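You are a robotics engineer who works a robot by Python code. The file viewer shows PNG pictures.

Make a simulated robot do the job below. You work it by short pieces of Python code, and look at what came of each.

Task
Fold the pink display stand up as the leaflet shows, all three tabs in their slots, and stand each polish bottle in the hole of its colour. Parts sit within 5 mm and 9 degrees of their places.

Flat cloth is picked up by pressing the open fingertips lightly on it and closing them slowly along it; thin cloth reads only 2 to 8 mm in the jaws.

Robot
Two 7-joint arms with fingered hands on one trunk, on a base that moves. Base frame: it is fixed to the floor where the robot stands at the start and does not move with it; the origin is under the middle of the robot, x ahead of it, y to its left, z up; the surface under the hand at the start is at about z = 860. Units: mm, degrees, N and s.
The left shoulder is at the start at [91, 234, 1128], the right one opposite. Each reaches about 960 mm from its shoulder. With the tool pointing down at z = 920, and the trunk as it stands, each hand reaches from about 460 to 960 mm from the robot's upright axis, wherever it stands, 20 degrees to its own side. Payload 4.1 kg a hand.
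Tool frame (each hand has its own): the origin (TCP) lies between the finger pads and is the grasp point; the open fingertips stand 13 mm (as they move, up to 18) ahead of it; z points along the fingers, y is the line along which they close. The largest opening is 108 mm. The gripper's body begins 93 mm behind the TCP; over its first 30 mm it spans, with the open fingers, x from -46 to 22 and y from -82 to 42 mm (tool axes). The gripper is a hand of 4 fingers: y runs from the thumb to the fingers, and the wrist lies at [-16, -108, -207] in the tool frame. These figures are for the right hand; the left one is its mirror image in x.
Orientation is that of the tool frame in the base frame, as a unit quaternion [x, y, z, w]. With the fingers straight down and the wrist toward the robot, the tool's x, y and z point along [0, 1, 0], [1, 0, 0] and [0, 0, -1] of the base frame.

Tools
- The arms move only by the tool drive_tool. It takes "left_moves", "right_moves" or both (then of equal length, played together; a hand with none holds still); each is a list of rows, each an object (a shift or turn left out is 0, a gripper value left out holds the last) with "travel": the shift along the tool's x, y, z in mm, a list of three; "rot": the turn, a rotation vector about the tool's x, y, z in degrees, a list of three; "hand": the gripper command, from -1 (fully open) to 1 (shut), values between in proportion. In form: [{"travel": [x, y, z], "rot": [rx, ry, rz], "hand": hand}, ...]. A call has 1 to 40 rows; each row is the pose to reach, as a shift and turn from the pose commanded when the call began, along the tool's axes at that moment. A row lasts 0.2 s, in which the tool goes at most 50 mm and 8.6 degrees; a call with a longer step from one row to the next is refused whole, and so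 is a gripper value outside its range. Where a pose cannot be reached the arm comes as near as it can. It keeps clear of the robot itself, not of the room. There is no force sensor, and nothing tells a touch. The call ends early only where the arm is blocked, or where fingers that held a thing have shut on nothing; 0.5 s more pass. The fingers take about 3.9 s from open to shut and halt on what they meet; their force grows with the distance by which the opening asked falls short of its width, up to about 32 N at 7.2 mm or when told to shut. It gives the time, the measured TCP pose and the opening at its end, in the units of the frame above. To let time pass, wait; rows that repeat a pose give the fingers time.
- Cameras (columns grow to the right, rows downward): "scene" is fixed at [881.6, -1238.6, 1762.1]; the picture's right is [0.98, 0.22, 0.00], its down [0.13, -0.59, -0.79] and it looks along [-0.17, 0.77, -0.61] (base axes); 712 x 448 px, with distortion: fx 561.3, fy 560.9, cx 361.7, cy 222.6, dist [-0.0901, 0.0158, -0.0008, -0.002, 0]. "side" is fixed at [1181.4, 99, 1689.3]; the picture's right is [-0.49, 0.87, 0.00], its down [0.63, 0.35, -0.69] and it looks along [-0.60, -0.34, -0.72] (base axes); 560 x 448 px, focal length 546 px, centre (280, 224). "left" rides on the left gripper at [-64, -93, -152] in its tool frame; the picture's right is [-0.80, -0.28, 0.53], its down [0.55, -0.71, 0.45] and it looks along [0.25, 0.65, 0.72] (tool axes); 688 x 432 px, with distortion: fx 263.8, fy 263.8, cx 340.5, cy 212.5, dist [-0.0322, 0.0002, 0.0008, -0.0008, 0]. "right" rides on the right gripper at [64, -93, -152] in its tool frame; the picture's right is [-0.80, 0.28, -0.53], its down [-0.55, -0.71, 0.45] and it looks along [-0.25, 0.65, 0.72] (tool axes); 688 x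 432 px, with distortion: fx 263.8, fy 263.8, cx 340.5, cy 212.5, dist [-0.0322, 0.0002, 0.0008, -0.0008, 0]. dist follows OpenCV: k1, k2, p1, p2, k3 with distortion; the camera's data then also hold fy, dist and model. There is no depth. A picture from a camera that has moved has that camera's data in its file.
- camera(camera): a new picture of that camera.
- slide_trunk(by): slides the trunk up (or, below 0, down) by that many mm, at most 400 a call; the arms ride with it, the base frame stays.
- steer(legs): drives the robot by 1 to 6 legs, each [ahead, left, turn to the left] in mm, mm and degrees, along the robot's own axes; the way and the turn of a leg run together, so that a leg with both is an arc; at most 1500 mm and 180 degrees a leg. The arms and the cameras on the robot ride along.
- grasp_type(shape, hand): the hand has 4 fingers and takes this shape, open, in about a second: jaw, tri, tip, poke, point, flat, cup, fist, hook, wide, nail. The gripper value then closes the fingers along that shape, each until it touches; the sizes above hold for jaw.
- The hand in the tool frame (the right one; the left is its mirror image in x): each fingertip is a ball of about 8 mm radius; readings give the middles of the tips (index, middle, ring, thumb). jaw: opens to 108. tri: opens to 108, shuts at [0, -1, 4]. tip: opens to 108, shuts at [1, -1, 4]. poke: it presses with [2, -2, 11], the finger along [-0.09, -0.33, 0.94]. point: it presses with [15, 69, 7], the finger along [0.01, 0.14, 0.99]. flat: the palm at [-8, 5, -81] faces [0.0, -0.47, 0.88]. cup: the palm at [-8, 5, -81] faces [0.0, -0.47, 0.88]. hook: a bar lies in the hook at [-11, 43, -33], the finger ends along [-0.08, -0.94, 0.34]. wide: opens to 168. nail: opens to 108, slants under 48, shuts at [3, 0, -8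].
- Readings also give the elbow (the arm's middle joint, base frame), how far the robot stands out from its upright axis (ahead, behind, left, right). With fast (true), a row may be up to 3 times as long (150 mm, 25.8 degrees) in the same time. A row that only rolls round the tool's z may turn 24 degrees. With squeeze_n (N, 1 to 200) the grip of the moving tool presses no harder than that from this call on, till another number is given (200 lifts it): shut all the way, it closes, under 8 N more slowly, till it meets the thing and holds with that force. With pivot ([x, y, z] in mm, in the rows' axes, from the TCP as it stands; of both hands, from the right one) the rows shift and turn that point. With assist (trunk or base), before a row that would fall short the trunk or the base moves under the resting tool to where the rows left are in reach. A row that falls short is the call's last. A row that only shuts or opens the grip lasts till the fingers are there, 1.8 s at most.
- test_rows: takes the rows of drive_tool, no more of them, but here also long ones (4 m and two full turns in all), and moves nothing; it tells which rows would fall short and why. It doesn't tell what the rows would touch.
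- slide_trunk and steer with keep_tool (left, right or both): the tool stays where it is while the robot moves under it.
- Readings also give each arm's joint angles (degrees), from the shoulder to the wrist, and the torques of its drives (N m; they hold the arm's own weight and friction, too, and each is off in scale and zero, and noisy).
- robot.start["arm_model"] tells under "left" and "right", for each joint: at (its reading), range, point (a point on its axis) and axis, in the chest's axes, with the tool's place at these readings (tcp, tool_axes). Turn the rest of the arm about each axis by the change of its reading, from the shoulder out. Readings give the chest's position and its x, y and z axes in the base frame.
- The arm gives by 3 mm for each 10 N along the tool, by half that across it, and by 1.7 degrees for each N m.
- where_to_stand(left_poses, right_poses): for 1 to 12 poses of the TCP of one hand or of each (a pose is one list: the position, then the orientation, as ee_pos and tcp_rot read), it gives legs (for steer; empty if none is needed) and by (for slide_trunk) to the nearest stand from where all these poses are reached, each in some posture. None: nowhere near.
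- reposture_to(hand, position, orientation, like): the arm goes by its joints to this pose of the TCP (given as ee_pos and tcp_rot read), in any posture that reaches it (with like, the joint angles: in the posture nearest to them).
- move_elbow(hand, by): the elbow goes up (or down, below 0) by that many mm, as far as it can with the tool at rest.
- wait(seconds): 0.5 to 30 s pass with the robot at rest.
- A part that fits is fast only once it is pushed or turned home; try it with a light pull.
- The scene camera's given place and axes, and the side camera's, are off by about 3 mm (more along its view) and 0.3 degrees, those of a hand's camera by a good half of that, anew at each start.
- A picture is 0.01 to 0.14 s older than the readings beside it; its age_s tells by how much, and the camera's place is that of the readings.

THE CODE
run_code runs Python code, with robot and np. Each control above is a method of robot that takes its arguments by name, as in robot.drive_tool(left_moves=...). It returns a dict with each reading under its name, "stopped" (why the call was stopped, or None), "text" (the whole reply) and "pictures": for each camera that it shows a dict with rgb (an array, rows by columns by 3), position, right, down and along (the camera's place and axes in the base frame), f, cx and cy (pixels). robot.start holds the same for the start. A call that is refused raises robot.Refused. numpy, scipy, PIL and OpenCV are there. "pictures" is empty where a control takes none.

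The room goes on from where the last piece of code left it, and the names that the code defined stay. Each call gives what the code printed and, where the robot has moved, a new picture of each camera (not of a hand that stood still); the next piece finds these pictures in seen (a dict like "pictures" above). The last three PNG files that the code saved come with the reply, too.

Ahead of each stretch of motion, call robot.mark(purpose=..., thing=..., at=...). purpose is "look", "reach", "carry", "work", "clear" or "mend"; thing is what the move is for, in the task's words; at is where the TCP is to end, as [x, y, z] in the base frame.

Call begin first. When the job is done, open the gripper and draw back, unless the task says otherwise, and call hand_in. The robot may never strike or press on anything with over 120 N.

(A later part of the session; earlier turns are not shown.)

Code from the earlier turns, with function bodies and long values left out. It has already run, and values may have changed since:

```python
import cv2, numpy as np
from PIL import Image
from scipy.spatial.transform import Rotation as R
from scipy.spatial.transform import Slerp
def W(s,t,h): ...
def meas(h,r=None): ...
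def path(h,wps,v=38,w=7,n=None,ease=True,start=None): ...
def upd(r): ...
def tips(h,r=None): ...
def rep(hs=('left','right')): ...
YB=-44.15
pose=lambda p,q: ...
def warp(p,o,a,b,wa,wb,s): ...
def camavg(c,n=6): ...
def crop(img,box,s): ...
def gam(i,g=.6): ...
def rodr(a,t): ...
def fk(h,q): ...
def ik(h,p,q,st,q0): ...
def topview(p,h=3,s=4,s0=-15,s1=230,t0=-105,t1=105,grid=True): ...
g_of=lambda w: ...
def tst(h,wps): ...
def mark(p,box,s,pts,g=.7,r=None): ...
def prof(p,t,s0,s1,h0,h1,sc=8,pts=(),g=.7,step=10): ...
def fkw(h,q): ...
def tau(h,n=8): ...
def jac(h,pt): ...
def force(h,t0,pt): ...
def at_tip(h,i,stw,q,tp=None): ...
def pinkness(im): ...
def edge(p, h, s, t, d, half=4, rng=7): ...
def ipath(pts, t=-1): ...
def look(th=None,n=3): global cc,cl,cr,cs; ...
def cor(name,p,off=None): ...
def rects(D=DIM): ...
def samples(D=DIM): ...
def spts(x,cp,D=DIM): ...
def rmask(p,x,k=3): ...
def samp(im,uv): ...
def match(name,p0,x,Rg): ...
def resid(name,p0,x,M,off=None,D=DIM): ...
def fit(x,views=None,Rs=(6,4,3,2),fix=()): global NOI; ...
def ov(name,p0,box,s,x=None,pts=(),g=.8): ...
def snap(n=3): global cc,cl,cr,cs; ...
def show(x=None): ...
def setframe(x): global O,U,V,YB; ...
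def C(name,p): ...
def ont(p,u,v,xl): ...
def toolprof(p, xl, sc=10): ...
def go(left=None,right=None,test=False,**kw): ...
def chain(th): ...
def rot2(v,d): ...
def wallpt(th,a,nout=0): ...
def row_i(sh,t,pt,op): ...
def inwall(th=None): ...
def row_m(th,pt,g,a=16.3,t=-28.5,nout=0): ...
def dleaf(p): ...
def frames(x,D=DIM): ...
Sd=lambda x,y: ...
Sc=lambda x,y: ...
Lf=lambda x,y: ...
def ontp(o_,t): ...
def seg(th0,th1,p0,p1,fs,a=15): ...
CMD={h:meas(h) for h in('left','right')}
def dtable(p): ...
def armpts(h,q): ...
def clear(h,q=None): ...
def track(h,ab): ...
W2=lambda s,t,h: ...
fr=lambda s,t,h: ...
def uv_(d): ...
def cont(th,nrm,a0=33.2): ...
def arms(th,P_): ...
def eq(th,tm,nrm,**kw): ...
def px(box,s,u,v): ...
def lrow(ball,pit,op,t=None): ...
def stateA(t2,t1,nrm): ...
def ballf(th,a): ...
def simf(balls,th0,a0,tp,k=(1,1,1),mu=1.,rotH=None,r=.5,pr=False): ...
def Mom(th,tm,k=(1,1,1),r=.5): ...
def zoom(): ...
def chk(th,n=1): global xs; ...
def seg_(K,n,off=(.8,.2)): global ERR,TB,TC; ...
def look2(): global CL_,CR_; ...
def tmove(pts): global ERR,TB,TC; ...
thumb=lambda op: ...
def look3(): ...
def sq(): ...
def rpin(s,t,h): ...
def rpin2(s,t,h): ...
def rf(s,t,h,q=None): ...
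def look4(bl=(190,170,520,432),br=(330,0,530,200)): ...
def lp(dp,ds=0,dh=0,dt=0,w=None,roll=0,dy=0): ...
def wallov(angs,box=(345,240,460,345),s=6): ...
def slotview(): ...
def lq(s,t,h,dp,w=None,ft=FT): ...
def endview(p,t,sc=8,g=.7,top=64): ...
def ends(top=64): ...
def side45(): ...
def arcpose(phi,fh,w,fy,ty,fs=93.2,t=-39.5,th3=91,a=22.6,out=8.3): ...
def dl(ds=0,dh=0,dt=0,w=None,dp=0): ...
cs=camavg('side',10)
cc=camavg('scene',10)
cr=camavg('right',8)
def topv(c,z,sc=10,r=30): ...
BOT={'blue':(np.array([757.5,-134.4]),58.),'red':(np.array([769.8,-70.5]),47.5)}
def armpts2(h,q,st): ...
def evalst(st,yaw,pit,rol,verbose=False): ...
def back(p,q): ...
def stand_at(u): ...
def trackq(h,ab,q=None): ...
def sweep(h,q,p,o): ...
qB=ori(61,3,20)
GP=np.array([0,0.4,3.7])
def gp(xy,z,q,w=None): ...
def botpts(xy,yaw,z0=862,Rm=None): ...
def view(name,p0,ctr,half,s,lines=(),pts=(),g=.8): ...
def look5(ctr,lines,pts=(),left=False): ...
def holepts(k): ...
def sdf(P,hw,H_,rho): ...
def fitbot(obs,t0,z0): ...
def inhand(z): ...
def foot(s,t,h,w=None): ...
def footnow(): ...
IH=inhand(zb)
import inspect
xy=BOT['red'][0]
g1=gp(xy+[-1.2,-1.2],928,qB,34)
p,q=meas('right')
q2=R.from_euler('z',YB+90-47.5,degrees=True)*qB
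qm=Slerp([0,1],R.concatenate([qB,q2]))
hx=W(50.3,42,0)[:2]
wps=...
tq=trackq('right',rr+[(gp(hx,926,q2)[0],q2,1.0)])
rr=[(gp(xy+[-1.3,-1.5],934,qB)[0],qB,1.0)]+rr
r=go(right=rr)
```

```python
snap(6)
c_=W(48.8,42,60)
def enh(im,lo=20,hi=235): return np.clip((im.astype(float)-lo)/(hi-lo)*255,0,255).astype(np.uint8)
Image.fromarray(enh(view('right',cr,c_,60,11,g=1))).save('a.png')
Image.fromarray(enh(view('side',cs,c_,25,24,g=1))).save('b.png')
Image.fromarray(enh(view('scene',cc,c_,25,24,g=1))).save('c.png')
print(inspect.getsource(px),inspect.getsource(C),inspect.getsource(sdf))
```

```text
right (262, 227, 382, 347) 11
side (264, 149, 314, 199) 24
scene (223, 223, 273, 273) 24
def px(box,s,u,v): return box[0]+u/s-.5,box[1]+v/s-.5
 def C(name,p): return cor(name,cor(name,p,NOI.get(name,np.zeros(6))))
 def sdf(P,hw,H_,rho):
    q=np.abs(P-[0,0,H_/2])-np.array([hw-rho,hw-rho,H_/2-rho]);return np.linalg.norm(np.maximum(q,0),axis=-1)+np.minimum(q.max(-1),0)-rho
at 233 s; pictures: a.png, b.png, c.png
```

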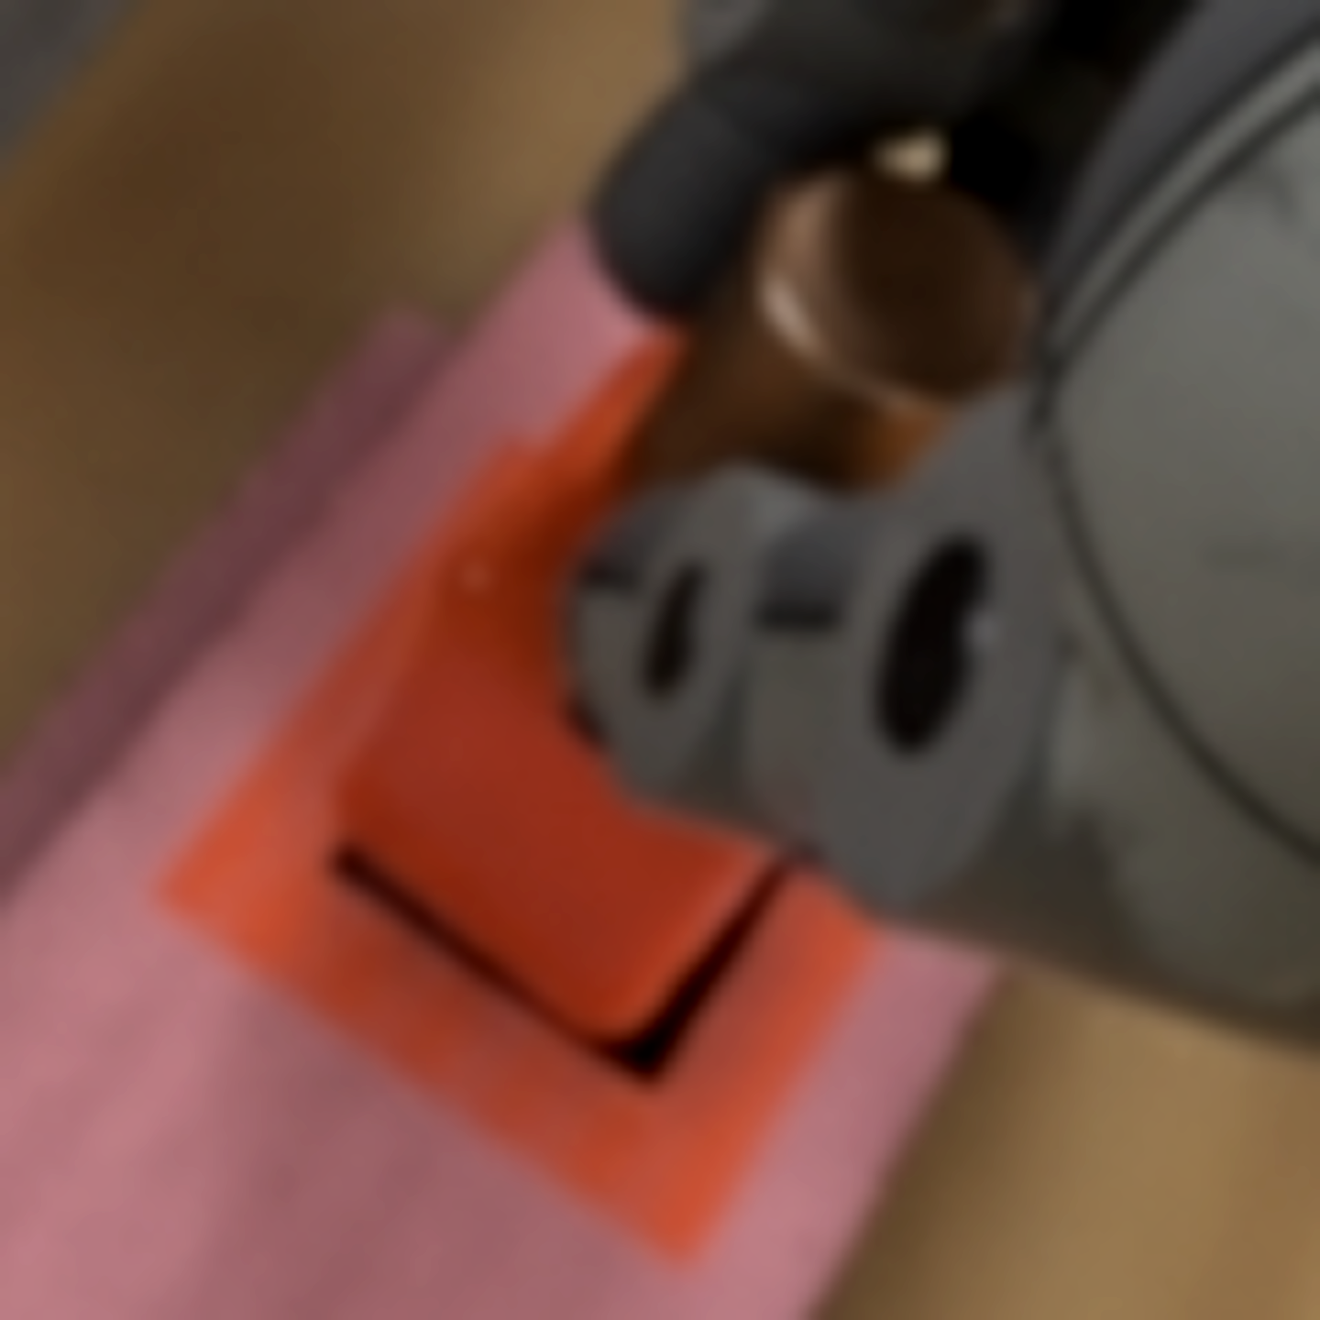

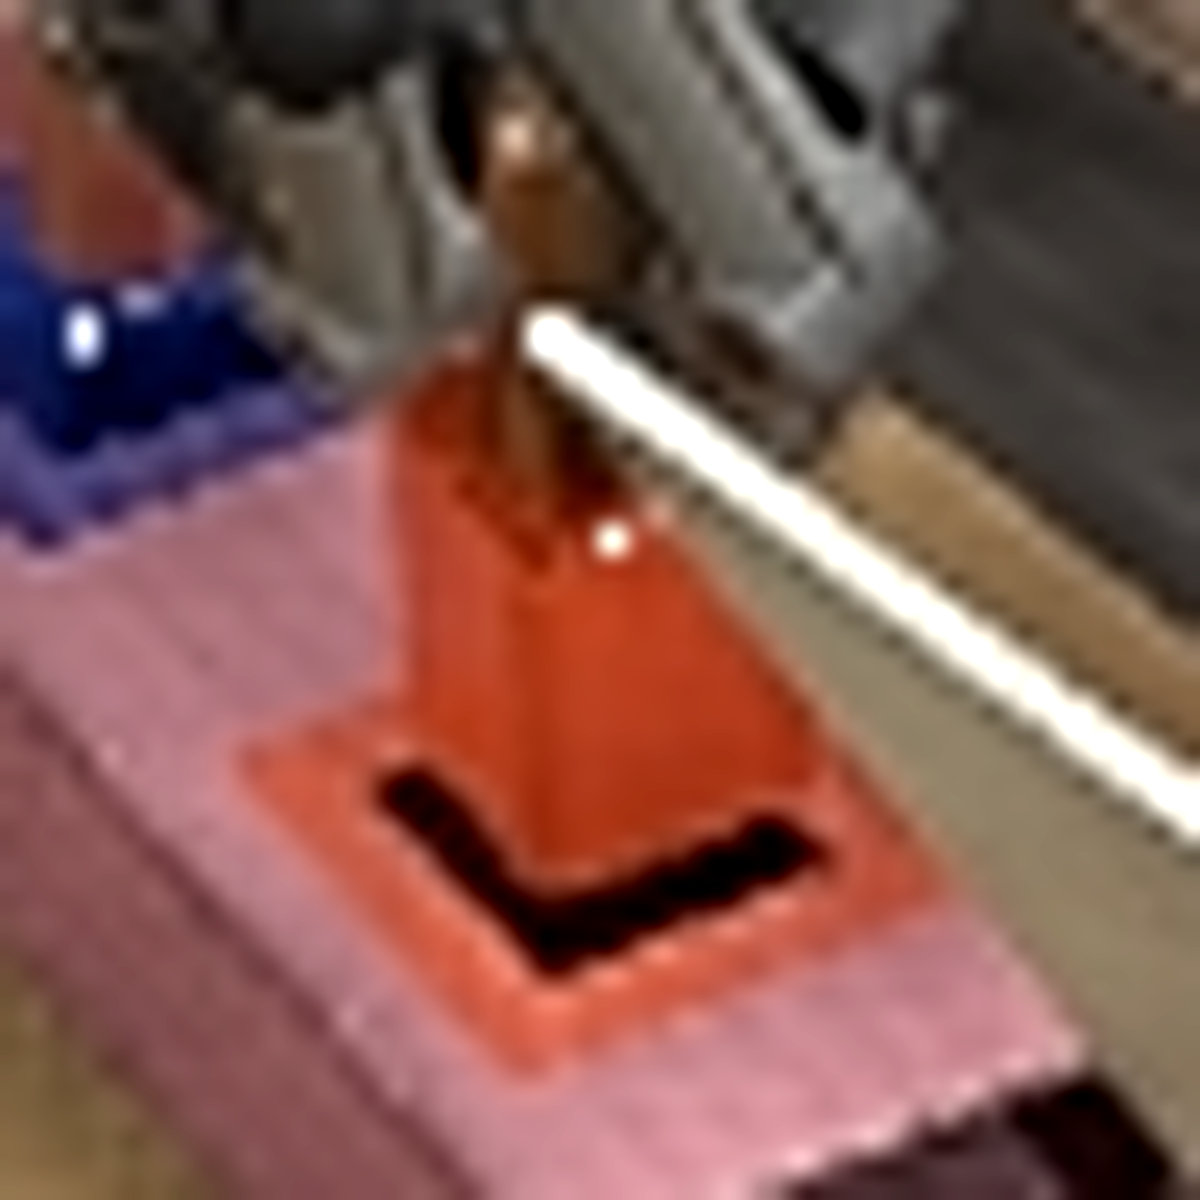

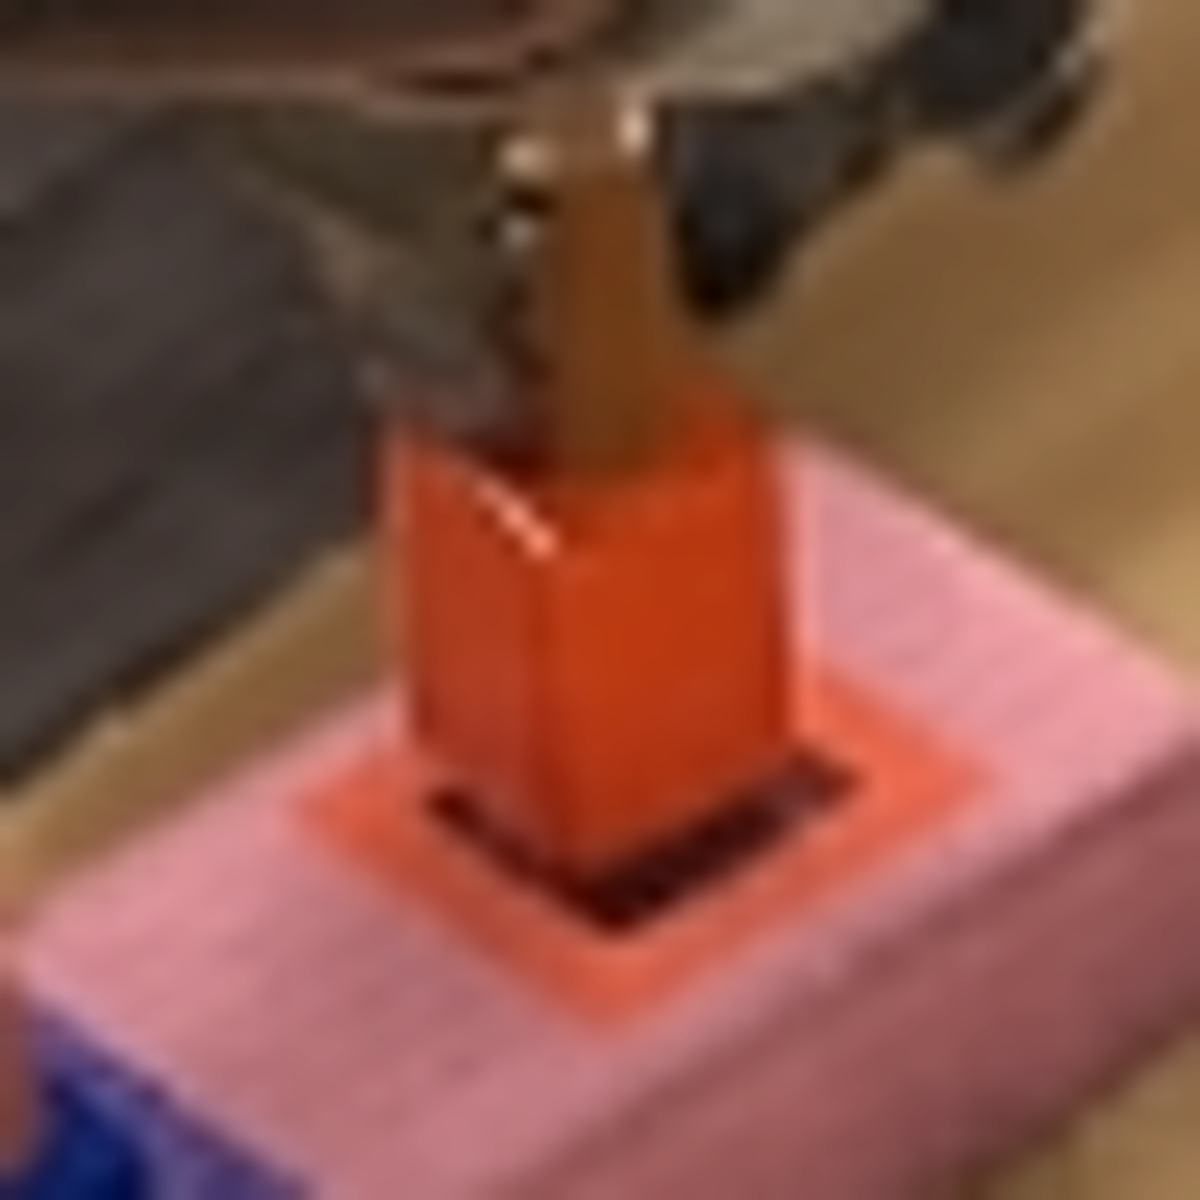

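```python
NOI={}
obs=[(C('right',cr),(262,227,382,347),11,[(380,862),(460,925),(540,992),(580,1025),(620,1035),(670,985),(715,925),(760,868),(340,790),(385,705),(420,625),(575,410),(625,352)],{(-1,-1):(322,868),(1,-1):(655,1088)},{(-1,-1):(148,893),(1,-1):(688,1280),(-1,1):(505,428)},(897,283)),
(C('side',cs),(264,149,314,199),24,[(388,450),(400,570),(410,670),(455,800),(500,858),(560,892),(640,865),(740,822)],{(1,-1):(368,785),(1,1):(552,982),(-1,1):(838,858)},{(1,-1):(228,755),(1,1):(525,1092)},None),
(C('scene',cc),(223,223,273,273),24,[(385,480),(398,600),(410,710),(480,810),(540,855),(580,875),(660,838),(750,785),(795,700),(788,580),(780,470)],{(-1,-1):(412,800),(1,-1):(615,938),(1,1):(868,778)},{(-1,-1):(280,805),(1,-1):(610,1042),(1,1):(1005,775)},(578,125))]
zr=fitbot(obs,42,39)
IHblue=IH
IH=inhand(zr);print(IH[0],IH[1].as_matrix(),footnow())
a=foot(48.8,42,37);print(a[0]-CMD['right'][0],(a[1]*CMD['right'][1].inv()).as_rotvec(degrees=True))
```

```text
foot [46.86 39.56 39.6 ] tilt [-2.78  3.96 -2.29] dims [14.4  45.07  2.93 15.63 25.48] off [ 1.67 -1.97 -0.27  0.03  0.12  0.14] rms 0.28 sd [0.19 0.18 0.29 0.23 0.19 0.68]
[-17.34  -4.03  63.06] [[-0.92 -0.28  0.27]
 [-0.27  0.96  0.08]
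 [-0.28  0.   -0.96]] (array([46.86, 39.56, 39.6 ]), array([-2.78,  3.96, -2.29]))
[-2.49  0.56 -2.94] [ 0.31 -4.72  1.81]
at 233 s; pictures: none, as the robot has not moved
```

```python
a=foot(49.0,42,37.6)
rr=path('right',[a],n=3)
r=go(right=rr)
print(footnow())
snap(6)
Image.fromarray(enh(view('right',cr,c_,60,11,g=1))).save('a.png')
Image.fromarray(enh(view('side',cs,c_,25,24,g=1))).save('b.png')
Image.fromarray(enh(view('scene',cc,c_,25,24,g=1))).save('c.png')
```

```text
clock 233.8 stopped None
right pos [ 399.1 -319.9  962.3] B [ 48.85  41.05 102.3 ] err [-0.57  0.03 -0.82] rot err [0.38 0.12 0.34] open 11.8
  tipsB [[36.0, 48.1, 102.4], [53.3, 56.8, 96.9], [95.1, 44.1, 163.5], [51.6, 27.8, 98.4]]
  tipsT [[10.0, 10.2, 3.4], [-9.9, 13.6, 3.8], [-27.1, -5.0, -71.6], [0.0, -13.7, 3.1]]
  q [64.1, 105.8, -85.9, 137.6, 133.8, -39.7, -53.7] tau [8.94, 10.65, 6.8, 0.49, 0.14, 0.12, 0.23] elbow [208.3, -614.4, 1347.9]
(array([48.42, 41.48, 36.78]), array([-0.48,  0.01, -0.21]))
right (260, 225, 380, 345) 11
side (264, 149, 314, 199) 24
scene (223, 223, 273, 273) 24
at 234 s; pictures: scene, right, side, a.png, b.png, c.png
```

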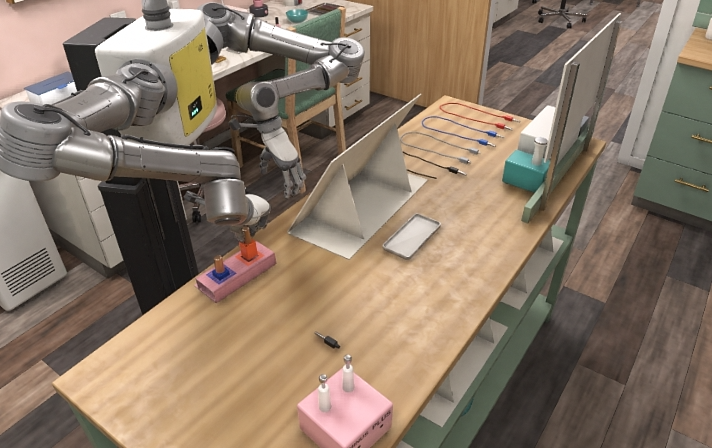

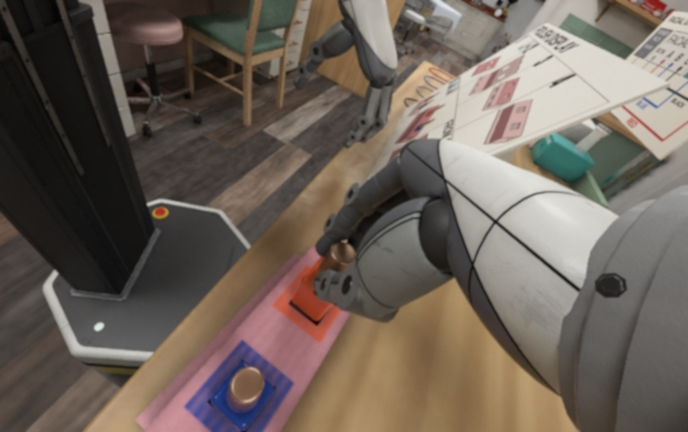

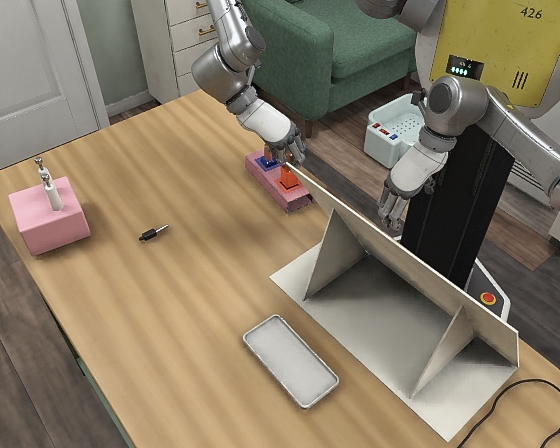

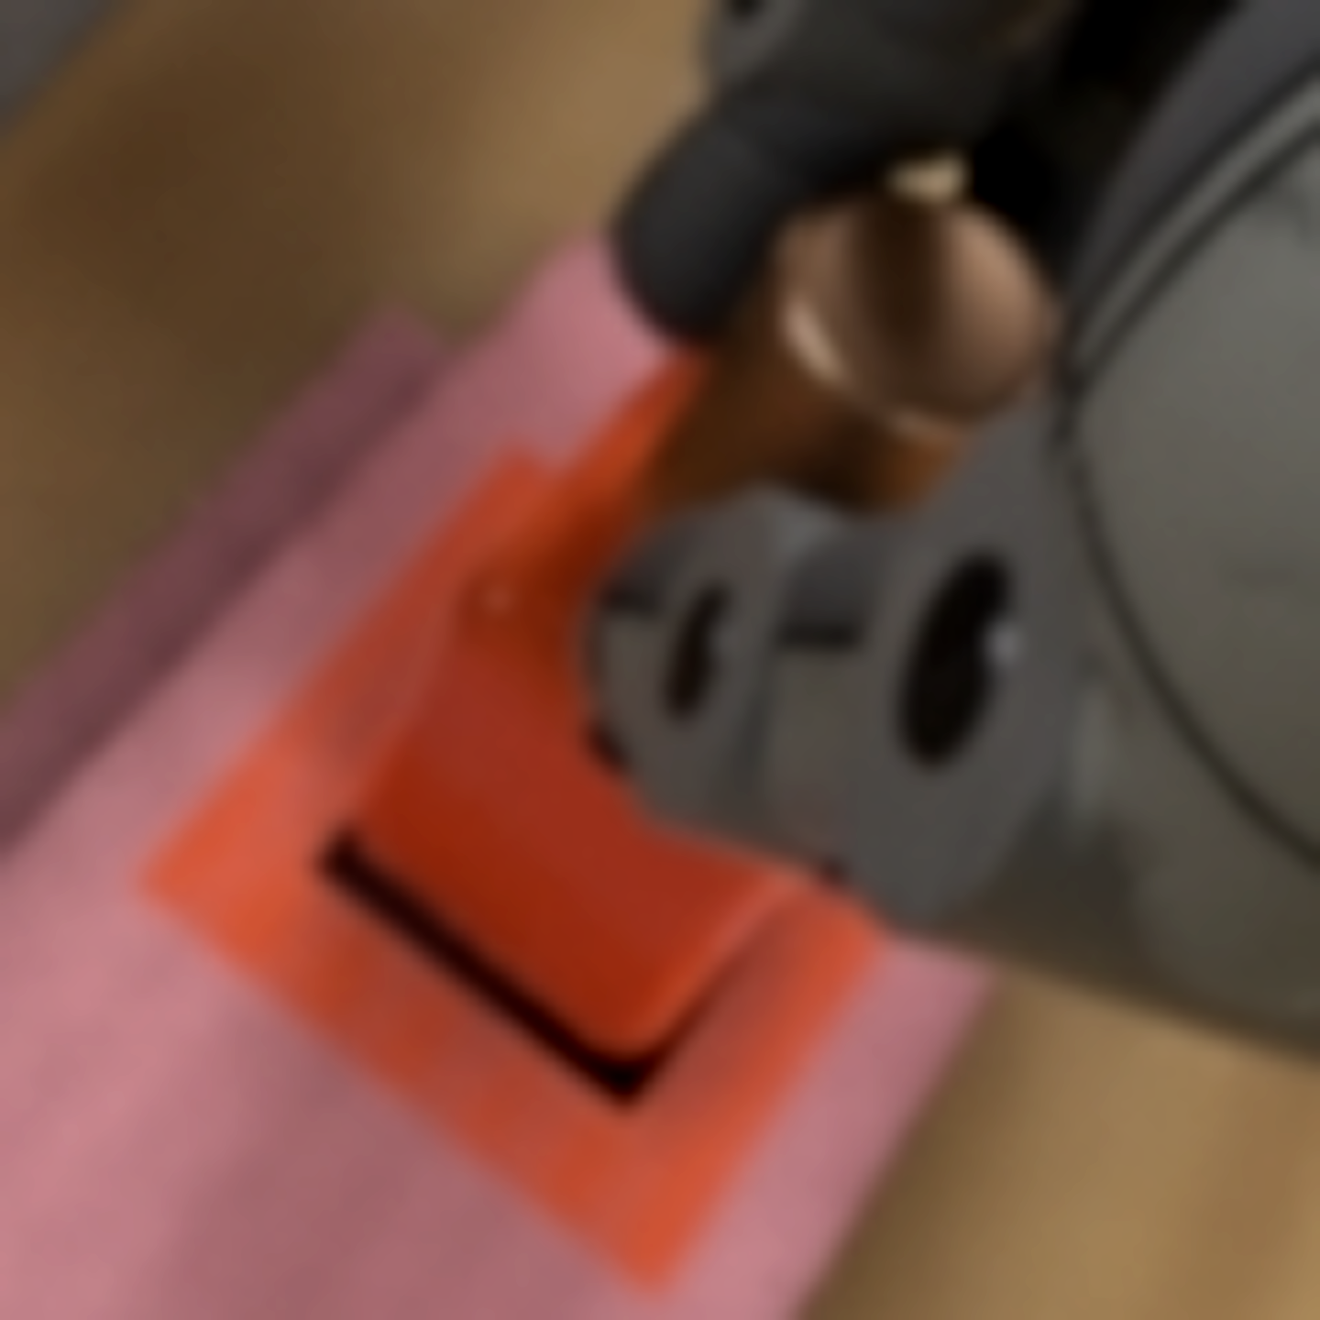

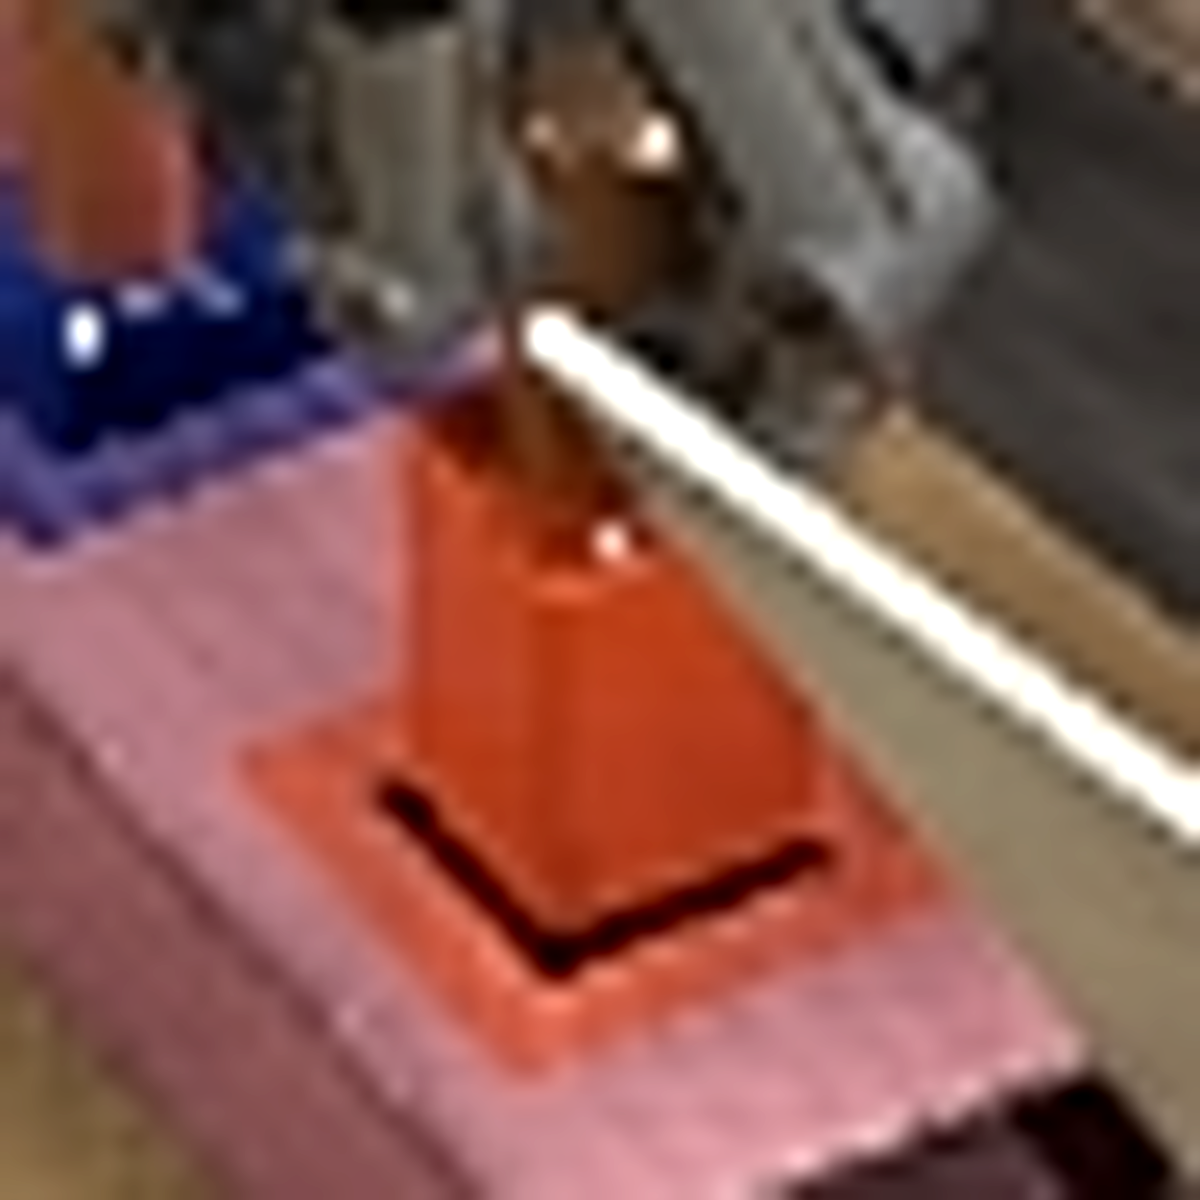

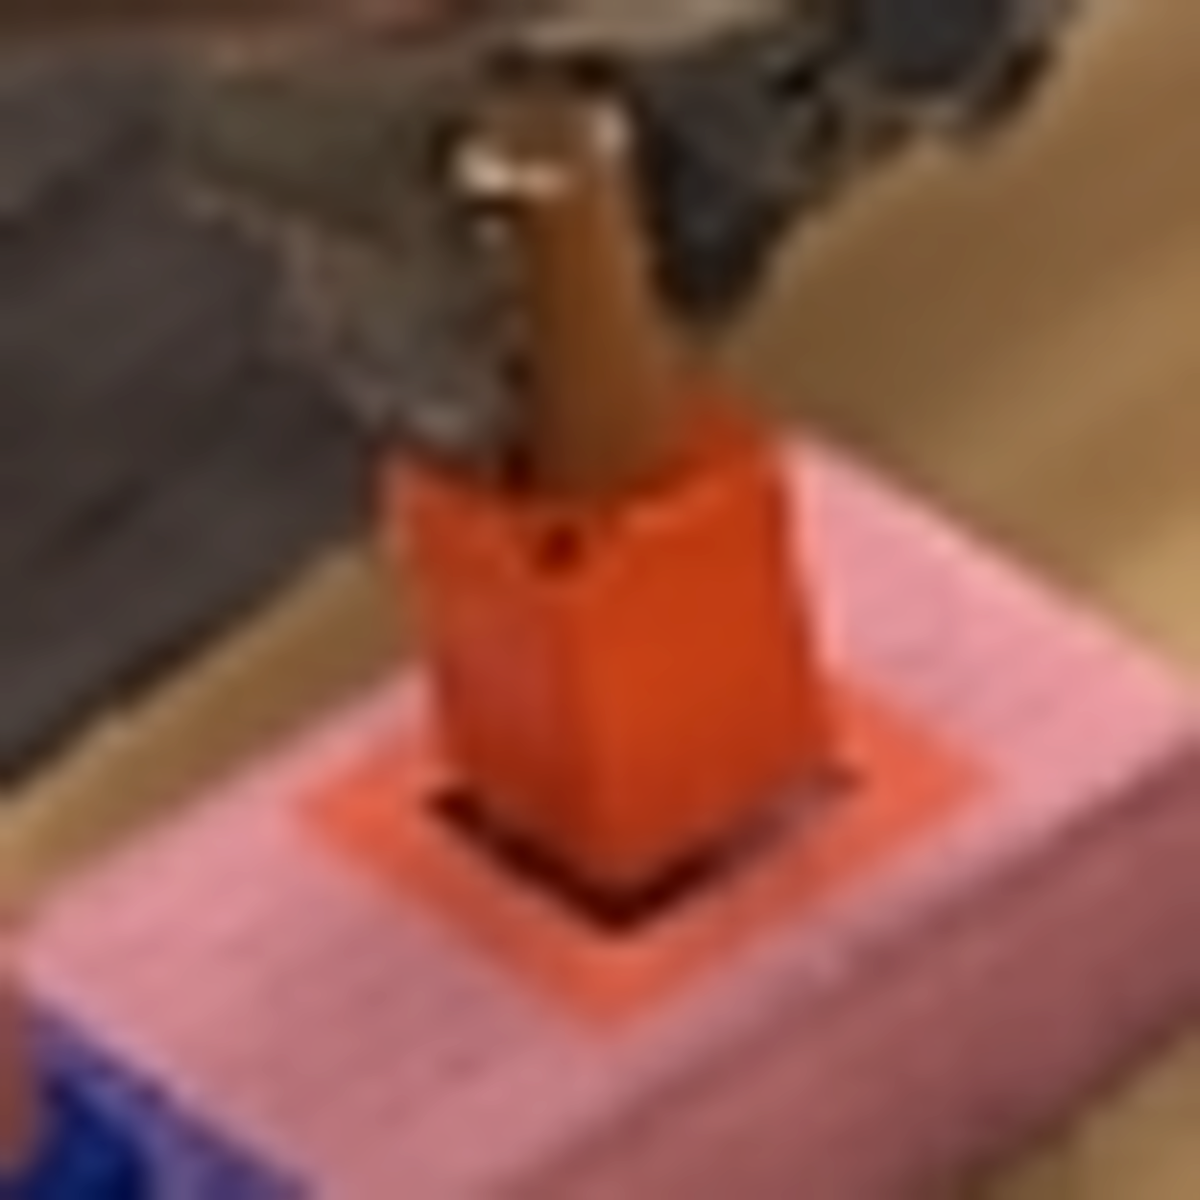

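```python
cr0=cr
rr=[foot(49.2,42.1,h) for h in (35.5,32.5,29)]
r=go(right=[(a[0],a[1],1.0) for a in rr])
print(footnow())
snap(3)
look5(W(48.8,42,45),[])
```

```text
clock 234.9 stopped None
right pos [ 400.7 -319.6  953.6] B [50.11 42.08 93.6 ] err [ 0.49  0.96 -0.92] rot err [0.38 0.12 0.34] open 11.7
  tipsB [[37.2, 49.1, 93.7], [54.6, 57.8, 88.2], [96.3, 45.2, 154.8], [52.9, 28.9, 89.7]]
  tipsT [[10.0, 10.2, 3.4], [-9.9, 13.6, 3.8], [-27.1, -5.0, -71.6], [0.0, -13.7, 3.1]]
  q [63.3, 105.0, -86.3, 137.2, 133.1, -38.8, -54.1] tau [8.97, 11.64, 6.65, 0.57, 0.04, 0.22, 0.26] elbow [212.2, -614.4, 1345.7]
(array([49.68, 42.51, 28.08]), array([-0.48,  0.01, -0.21]))
right (242, 215, 392, 365) 8
side (249, 139, 329, 219) 11
scene (209, 212, 289, 292) 11
at 235 s; pictures: scene, right, side, a.png, b.png
```

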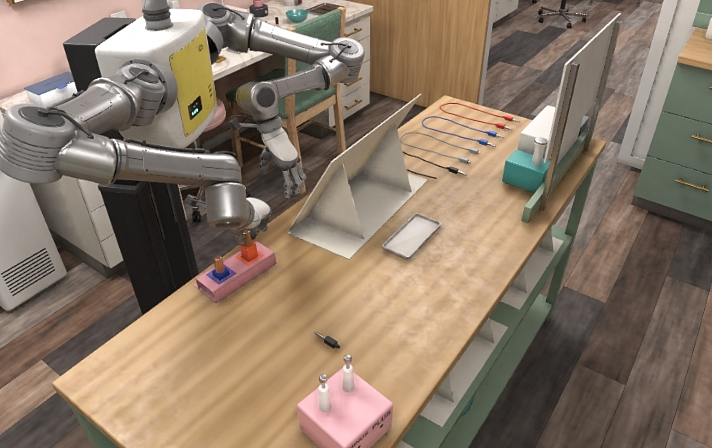

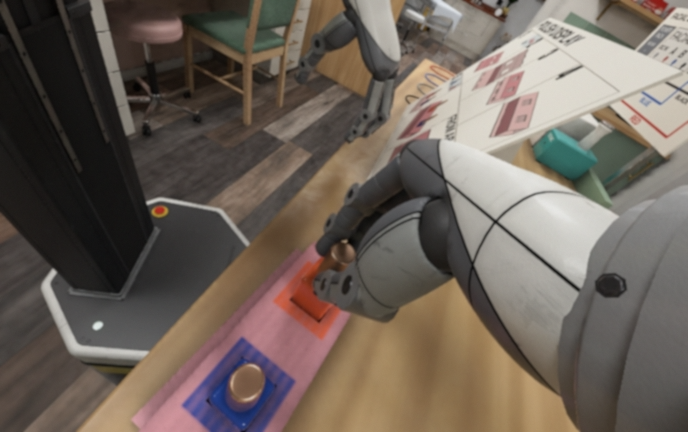

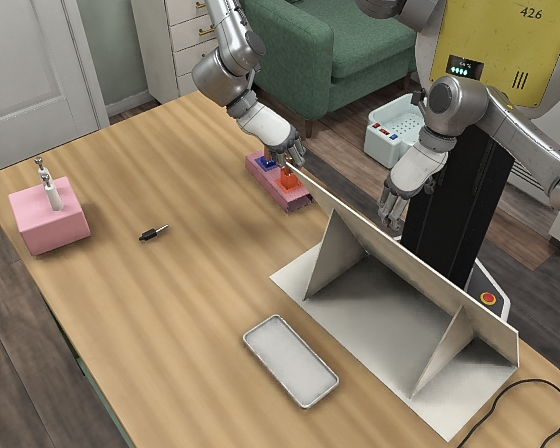

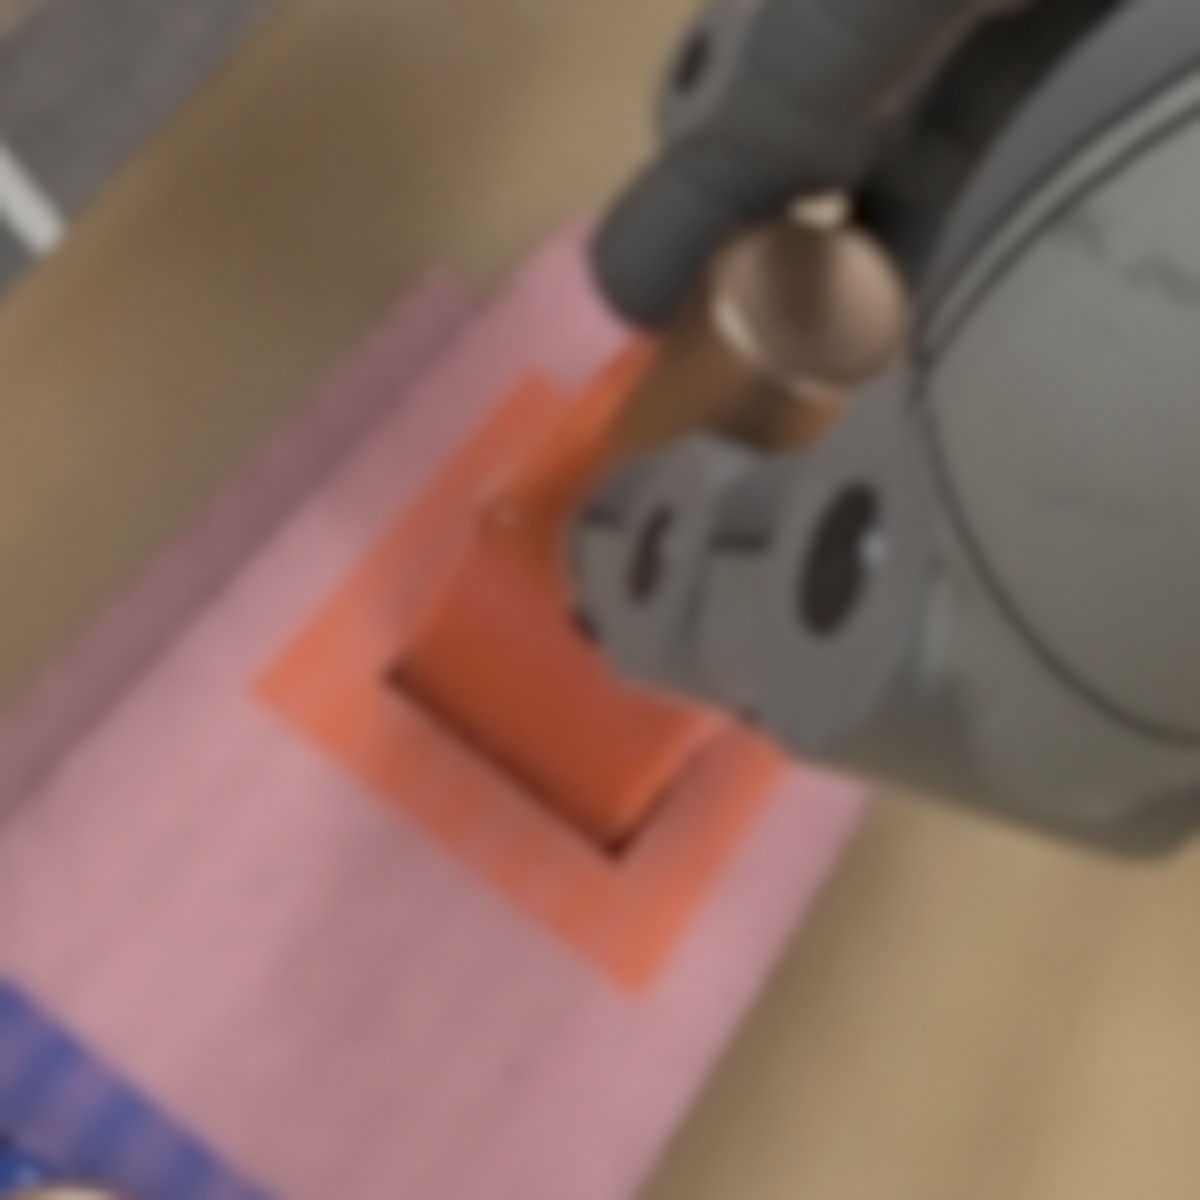

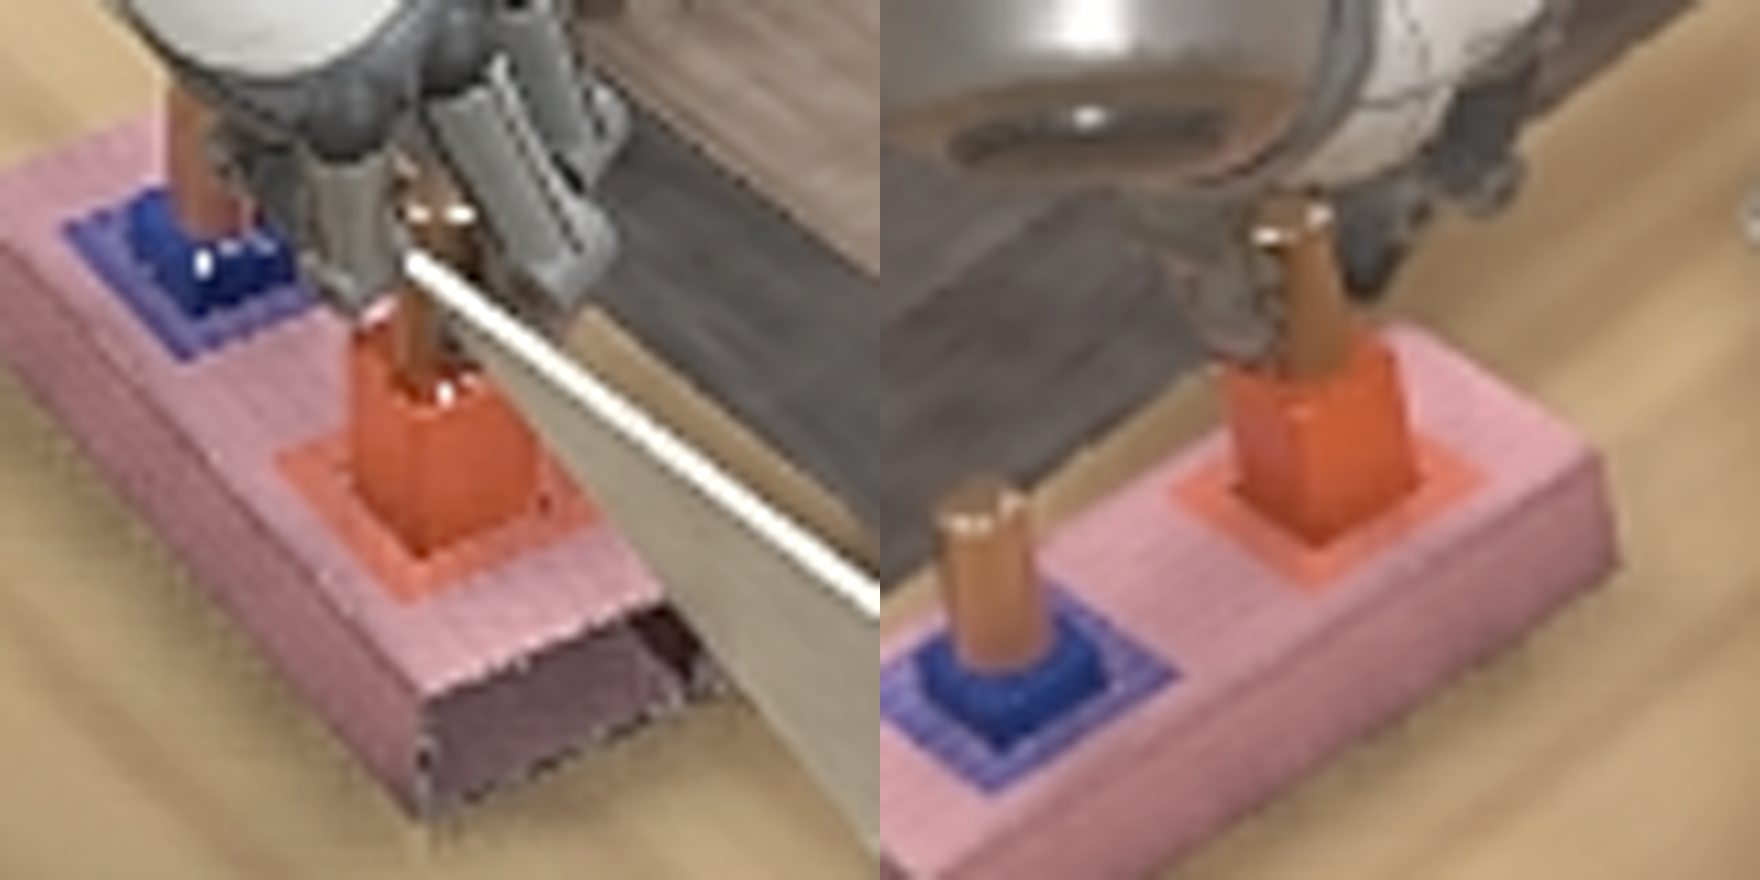

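```python
rr=[foot(48.6,41.8,h) for h in (25,18,11,6,3.6,2.7)]
r=go(right=[(a[0],a[1],1.0) for a in rr])
print(footnow())
snap(3)
look5(W(48.8,42,45),[])
```

```text
clock 236.6 stopped None
right pos [ 399.3 -320.   928.3] B [49.07 41.05 68.3 ] err [0.06 0.23 0.08] rot err [ 0.11 -0.3   0.29] open 11.9
  tipsB [[36.2, 48.1, 68.4], [53.6, 56.8, 63.1], [94.9, 43.7, 129.7], [51.8, 27.9, 64.3]]
  tipsT [[10.0, 10.2, 3.4], [-9.9, 13.6, 3.8], [-27.1, -5.0, -71.6], [0.0, -13.7, 3.1]]
  q [65.0, 102.5, -92.8, 135.9, 131.7, -35.3, -56.7] tau [8.35, 10.31, 5.68, 0.87, -0.3, 0.3, 0.1] elbow [225.0, -613.3, 1333.7]
(array([49.03, 41.92,  2.78]), array([-0.1 , -0.32, -0.27]))
right (250, 201, 400, 351) 8
side (249, 139, 329, 219) 11
scene (209, 212, 289, 292) 11
at 237 s; pictures: scene, right, side, a.png, b.png
```

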